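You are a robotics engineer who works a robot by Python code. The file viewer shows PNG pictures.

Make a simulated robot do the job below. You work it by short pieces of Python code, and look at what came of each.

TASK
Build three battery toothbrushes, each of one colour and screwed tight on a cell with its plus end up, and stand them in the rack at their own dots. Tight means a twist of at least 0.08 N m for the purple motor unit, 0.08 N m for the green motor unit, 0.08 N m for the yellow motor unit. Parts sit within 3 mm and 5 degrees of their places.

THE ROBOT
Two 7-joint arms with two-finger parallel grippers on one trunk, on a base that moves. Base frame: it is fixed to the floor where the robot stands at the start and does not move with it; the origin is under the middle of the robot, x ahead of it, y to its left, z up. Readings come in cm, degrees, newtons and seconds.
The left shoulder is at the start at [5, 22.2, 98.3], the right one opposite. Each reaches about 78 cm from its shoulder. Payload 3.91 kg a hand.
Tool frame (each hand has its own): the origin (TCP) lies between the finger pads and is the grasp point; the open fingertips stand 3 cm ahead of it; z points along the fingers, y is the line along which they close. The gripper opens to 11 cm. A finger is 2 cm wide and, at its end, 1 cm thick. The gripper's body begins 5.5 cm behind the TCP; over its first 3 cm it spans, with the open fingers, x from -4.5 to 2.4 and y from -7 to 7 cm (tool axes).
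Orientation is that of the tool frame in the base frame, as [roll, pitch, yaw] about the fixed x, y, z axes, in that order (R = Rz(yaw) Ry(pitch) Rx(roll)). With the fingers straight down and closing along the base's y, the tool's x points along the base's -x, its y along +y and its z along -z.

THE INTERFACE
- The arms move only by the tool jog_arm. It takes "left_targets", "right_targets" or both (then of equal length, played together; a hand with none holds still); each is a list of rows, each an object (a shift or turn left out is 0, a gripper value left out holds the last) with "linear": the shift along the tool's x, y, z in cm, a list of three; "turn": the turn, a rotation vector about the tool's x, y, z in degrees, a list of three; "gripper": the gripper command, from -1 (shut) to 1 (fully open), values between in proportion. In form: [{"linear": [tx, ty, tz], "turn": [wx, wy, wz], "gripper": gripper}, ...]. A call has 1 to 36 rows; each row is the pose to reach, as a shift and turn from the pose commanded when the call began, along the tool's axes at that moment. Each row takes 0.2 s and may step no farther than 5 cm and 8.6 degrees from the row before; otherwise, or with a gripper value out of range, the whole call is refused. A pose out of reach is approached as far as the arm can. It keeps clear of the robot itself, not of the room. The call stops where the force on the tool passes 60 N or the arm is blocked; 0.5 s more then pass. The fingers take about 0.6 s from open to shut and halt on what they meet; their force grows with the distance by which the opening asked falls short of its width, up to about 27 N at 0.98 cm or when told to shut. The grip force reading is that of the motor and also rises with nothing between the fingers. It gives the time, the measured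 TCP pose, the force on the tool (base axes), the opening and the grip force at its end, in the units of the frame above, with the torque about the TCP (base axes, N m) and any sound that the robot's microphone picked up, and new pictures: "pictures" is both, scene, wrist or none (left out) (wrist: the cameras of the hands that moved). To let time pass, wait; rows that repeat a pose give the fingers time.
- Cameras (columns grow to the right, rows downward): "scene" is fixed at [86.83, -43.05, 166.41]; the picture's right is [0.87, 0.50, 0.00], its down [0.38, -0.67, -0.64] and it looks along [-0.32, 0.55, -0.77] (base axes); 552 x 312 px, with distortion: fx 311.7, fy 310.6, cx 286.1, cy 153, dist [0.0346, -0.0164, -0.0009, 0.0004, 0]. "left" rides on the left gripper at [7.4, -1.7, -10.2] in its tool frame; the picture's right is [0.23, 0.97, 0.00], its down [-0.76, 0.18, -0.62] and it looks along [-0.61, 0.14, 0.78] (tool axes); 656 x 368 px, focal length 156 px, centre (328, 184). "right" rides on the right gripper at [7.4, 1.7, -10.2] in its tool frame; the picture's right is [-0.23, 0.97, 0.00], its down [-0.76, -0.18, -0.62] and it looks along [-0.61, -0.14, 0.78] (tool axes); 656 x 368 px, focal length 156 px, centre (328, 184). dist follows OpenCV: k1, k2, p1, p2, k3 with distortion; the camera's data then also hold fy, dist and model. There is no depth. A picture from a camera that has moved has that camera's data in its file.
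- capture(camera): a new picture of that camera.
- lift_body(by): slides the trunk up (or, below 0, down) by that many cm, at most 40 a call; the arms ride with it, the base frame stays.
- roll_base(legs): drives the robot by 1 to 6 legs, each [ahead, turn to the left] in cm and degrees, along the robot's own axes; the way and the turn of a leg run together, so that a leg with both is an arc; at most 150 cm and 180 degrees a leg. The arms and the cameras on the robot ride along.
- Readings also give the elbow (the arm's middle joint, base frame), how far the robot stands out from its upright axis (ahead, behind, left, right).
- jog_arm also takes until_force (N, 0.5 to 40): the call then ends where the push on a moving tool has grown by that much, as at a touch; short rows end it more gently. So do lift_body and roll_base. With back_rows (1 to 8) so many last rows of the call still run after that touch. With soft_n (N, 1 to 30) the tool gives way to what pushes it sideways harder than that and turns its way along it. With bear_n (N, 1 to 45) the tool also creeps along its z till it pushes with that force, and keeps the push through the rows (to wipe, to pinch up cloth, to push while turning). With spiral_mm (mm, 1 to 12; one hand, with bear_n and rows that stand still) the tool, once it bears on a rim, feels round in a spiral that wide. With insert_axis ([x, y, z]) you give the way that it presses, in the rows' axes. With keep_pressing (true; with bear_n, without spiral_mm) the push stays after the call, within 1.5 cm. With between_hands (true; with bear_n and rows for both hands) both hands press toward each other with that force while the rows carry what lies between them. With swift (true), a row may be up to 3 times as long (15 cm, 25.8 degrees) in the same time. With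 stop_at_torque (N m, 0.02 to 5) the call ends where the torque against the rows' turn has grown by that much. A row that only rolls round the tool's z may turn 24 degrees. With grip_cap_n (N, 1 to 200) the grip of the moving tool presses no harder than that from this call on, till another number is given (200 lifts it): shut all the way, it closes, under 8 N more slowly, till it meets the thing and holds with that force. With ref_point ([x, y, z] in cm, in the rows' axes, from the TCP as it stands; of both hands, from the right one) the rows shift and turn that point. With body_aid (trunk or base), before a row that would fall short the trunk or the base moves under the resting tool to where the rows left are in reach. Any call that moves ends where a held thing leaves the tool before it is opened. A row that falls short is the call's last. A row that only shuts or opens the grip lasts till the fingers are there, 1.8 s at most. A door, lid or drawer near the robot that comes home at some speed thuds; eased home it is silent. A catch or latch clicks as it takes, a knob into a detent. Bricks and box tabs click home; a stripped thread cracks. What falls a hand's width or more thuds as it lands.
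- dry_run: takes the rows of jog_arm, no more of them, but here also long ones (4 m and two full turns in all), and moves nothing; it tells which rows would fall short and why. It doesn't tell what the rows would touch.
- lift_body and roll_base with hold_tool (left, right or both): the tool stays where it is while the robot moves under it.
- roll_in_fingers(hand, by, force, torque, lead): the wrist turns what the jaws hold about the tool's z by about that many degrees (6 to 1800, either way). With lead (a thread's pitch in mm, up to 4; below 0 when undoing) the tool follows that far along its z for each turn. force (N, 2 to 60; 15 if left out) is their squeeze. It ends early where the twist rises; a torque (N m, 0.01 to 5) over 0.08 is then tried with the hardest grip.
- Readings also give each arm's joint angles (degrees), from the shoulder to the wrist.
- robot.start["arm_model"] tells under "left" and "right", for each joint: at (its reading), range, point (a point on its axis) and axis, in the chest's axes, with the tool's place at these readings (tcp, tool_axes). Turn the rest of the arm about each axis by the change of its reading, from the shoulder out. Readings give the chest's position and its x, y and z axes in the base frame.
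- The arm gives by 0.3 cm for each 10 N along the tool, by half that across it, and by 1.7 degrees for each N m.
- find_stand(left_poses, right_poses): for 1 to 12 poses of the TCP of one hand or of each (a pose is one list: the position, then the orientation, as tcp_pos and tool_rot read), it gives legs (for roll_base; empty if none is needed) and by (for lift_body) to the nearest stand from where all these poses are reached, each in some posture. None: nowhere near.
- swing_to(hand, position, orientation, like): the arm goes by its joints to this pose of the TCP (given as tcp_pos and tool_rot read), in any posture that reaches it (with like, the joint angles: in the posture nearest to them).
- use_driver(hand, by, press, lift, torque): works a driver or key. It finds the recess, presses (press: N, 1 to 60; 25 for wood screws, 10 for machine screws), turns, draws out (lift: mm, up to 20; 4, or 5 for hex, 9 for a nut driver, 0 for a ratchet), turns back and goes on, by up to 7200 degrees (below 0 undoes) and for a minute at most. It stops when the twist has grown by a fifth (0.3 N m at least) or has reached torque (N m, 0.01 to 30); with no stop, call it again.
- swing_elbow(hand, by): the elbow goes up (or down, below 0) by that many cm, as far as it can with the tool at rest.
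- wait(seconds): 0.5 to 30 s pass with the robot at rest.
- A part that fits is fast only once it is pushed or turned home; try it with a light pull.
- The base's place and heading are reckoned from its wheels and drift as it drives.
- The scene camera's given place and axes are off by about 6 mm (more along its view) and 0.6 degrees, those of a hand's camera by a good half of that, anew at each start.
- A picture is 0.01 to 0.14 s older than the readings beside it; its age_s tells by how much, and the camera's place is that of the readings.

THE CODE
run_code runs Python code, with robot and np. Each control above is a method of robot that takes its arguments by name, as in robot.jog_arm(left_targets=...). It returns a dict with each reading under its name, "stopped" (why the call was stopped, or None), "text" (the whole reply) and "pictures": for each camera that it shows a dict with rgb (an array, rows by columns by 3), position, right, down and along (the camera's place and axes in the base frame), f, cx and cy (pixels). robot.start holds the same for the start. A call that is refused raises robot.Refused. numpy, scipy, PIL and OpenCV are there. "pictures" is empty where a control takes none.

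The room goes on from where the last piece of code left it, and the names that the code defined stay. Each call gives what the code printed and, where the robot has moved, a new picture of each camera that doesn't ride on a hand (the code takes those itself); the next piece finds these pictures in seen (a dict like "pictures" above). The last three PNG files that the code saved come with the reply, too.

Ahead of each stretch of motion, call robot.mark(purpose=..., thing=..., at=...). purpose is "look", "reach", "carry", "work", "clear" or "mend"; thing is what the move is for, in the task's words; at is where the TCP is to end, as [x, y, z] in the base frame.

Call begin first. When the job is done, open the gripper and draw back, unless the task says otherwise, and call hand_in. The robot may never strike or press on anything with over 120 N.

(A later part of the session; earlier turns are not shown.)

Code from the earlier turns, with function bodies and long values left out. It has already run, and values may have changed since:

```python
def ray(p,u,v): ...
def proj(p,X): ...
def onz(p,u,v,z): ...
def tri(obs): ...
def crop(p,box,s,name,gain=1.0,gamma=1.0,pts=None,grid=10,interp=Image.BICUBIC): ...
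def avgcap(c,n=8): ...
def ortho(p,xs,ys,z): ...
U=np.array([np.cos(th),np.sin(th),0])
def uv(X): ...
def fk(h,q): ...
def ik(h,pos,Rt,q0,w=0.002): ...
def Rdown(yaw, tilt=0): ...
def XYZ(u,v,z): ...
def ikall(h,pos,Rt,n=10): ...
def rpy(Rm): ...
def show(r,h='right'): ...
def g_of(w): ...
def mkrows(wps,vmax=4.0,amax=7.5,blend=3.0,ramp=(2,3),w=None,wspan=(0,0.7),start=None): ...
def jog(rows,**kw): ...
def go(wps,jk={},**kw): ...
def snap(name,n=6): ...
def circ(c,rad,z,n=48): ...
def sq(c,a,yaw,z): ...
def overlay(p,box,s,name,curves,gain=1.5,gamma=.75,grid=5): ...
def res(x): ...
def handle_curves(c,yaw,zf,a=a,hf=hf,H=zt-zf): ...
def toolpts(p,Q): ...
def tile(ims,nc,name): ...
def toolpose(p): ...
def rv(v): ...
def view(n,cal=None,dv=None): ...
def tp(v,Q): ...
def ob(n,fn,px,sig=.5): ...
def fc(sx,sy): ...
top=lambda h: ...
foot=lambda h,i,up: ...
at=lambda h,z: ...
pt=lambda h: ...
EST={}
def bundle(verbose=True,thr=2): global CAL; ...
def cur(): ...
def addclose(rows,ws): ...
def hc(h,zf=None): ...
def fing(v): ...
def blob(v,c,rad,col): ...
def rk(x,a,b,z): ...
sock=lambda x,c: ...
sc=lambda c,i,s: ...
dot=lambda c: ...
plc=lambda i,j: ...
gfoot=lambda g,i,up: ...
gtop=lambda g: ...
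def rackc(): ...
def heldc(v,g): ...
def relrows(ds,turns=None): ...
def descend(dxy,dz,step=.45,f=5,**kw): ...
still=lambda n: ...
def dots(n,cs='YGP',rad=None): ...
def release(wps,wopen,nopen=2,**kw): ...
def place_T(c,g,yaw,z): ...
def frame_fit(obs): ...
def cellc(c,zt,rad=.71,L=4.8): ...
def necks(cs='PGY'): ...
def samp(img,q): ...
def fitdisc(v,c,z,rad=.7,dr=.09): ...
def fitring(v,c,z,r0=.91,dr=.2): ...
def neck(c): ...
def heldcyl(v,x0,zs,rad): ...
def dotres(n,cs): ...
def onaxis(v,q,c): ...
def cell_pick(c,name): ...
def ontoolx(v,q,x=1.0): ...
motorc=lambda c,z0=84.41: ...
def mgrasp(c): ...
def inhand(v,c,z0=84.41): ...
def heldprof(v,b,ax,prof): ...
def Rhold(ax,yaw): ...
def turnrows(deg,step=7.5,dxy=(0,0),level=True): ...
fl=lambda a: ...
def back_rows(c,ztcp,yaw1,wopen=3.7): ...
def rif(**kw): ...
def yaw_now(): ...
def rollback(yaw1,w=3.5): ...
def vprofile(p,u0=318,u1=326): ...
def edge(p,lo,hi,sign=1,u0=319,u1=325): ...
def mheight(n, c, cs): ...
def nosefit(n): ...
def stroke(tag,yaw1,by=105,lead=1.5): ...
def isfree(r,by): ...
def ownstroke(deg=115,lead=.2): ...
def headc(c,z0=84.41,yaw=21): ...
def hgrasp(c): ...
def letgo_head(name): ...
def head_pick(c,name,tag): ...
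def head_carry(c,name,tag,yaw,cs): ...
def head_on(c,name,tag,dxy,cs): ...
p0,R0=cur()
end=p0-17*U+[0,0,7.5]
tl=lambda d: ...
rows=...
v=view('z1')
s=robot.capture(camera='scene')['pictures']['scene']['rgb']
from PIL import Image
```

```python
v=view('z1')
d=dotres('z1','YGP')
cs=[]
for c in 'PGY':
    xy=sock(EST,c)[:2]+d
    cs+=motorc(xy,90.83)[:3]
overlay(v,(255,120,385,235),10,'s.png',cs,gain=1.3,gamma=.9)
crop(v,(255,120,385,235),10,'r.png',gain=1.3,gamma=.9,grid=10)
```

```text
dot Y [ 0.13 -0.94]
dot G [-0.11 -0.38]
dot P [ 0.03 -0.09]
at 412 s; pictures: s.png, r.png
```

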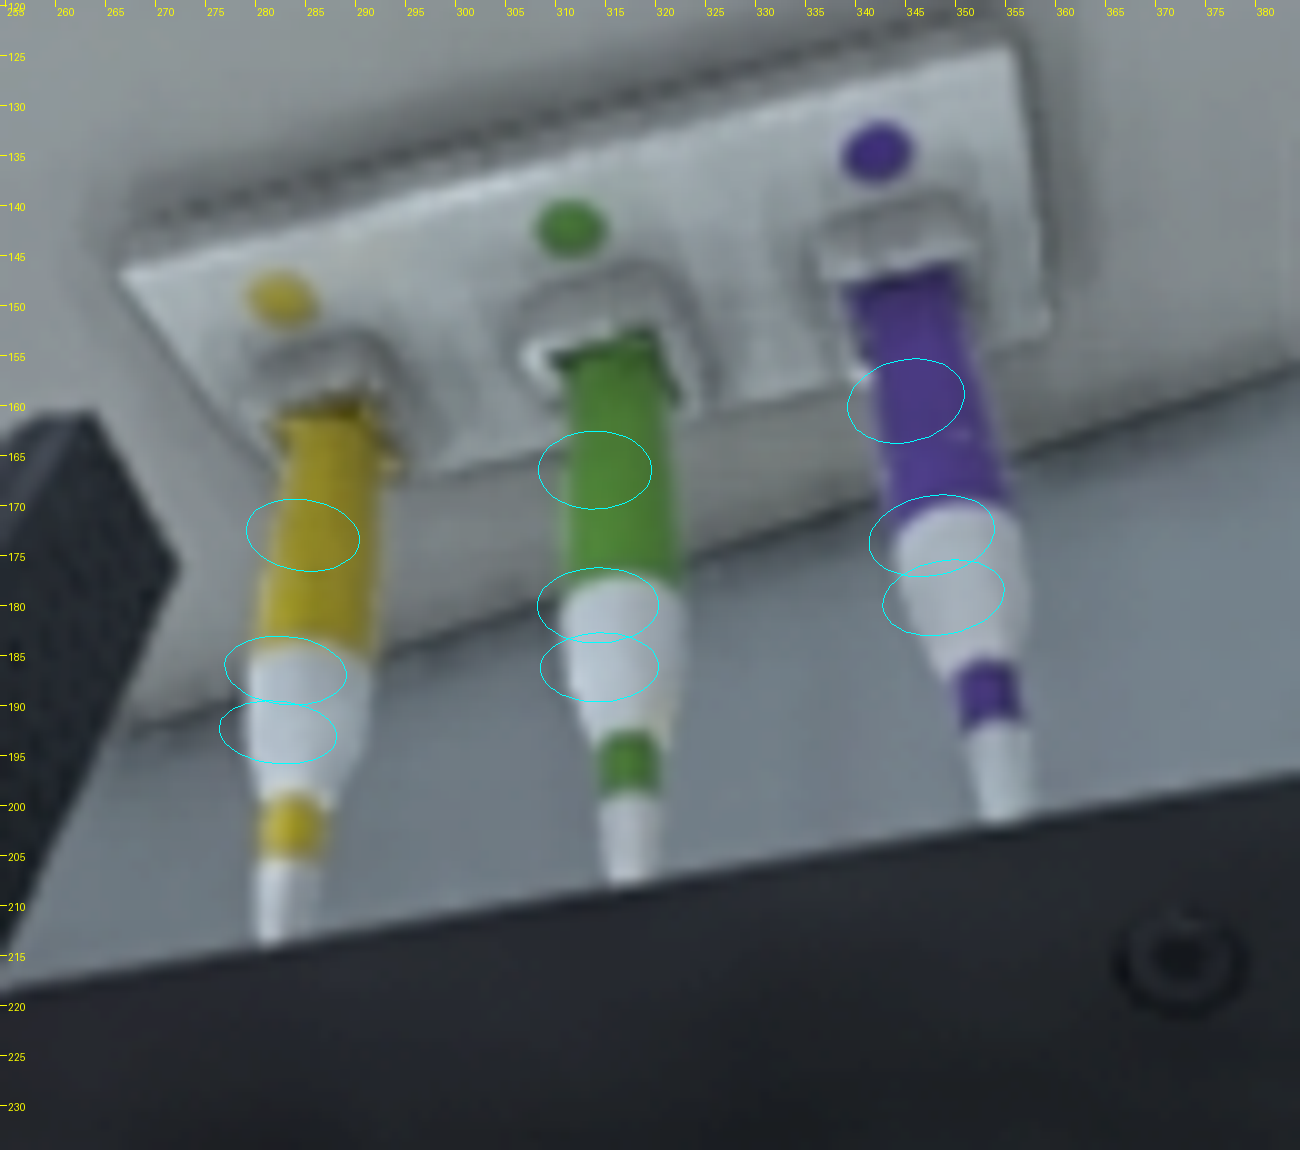

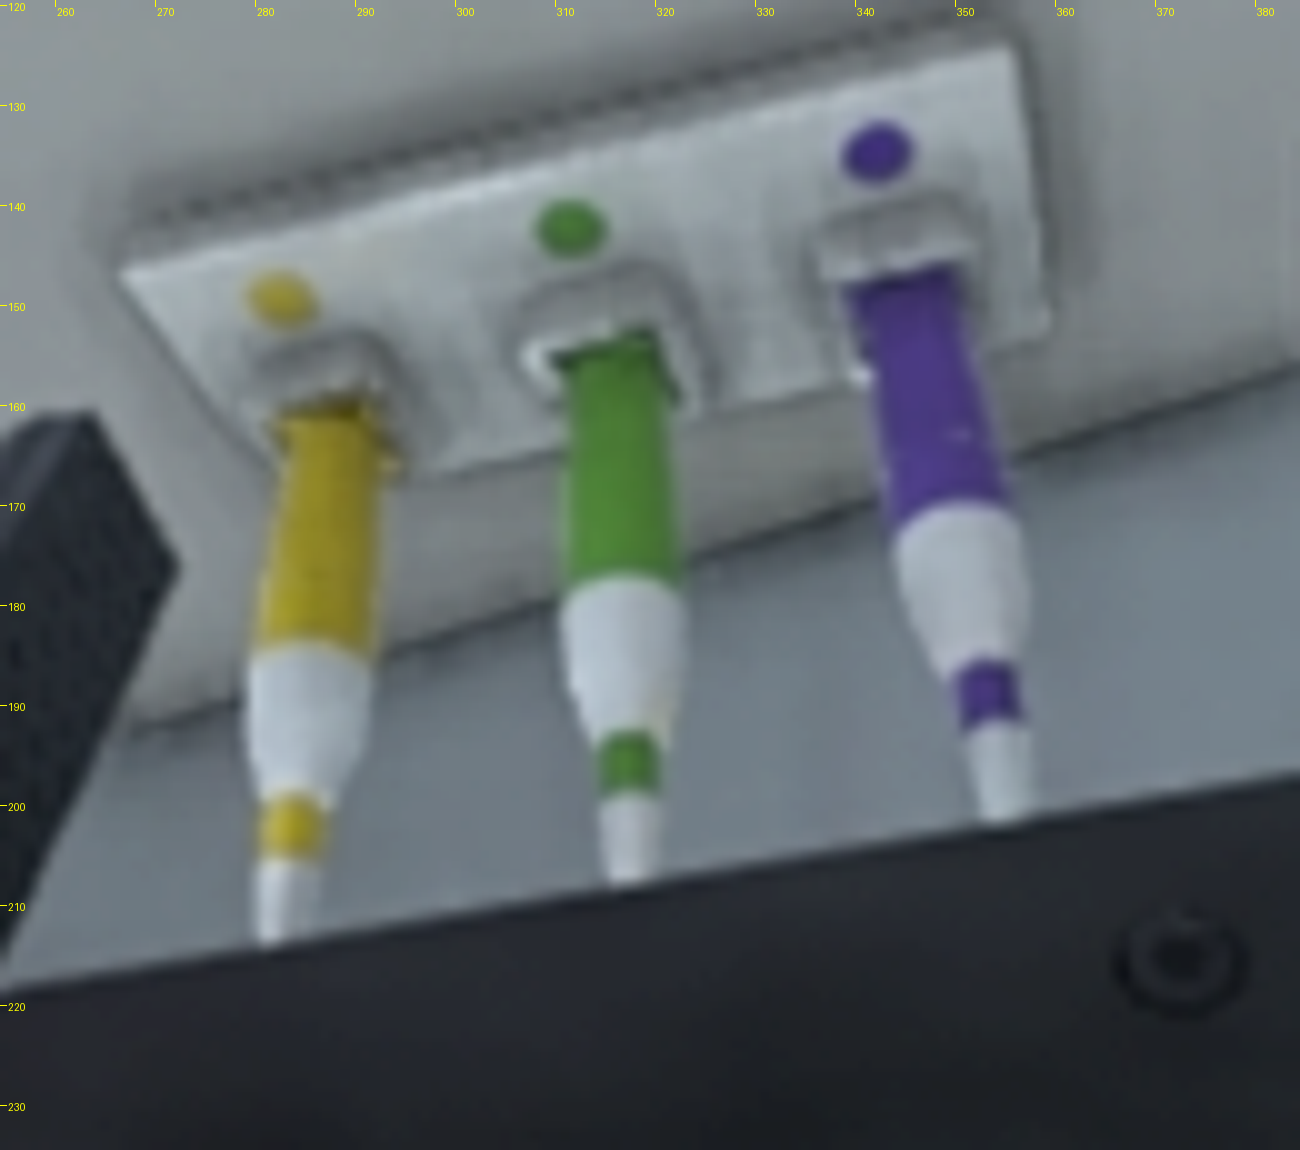

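```python
cs=[]
for c in 'PGY':
    cs+=motorc(sock(EST,c)[:2],90.83)[:4]
overlay(v,(255,120,385,235),10,'s.png',cs,gain=1.3,gamma=.9)
```

```text
at 412 s; pictures: s.png
```

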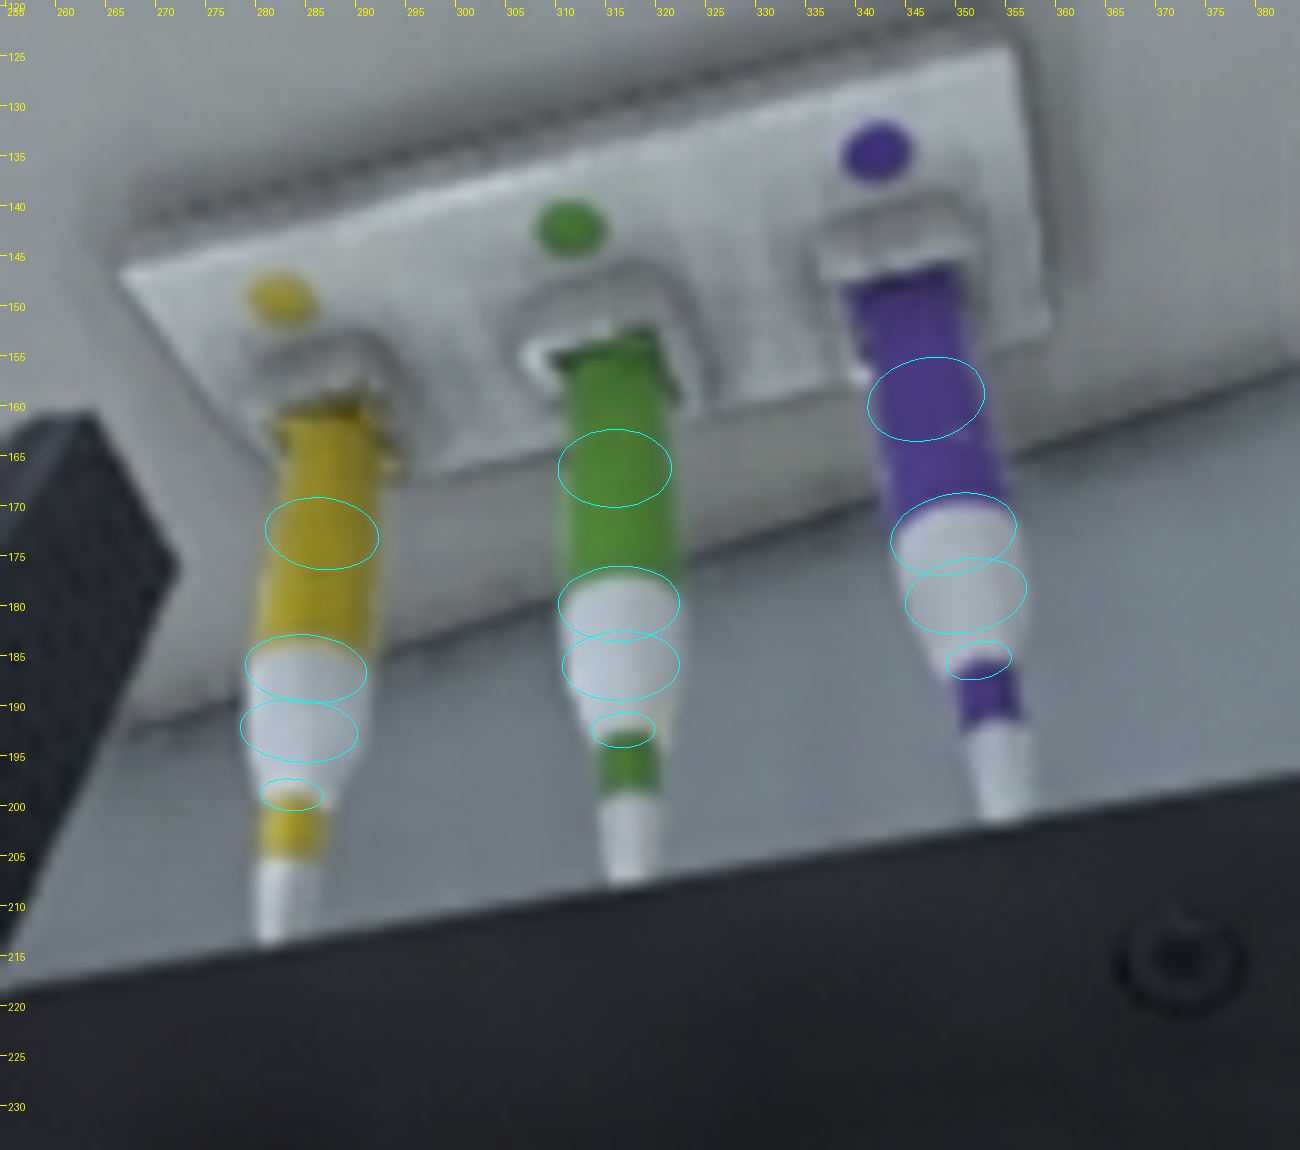

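Request:
hand_in()

```text
Handed in.
```

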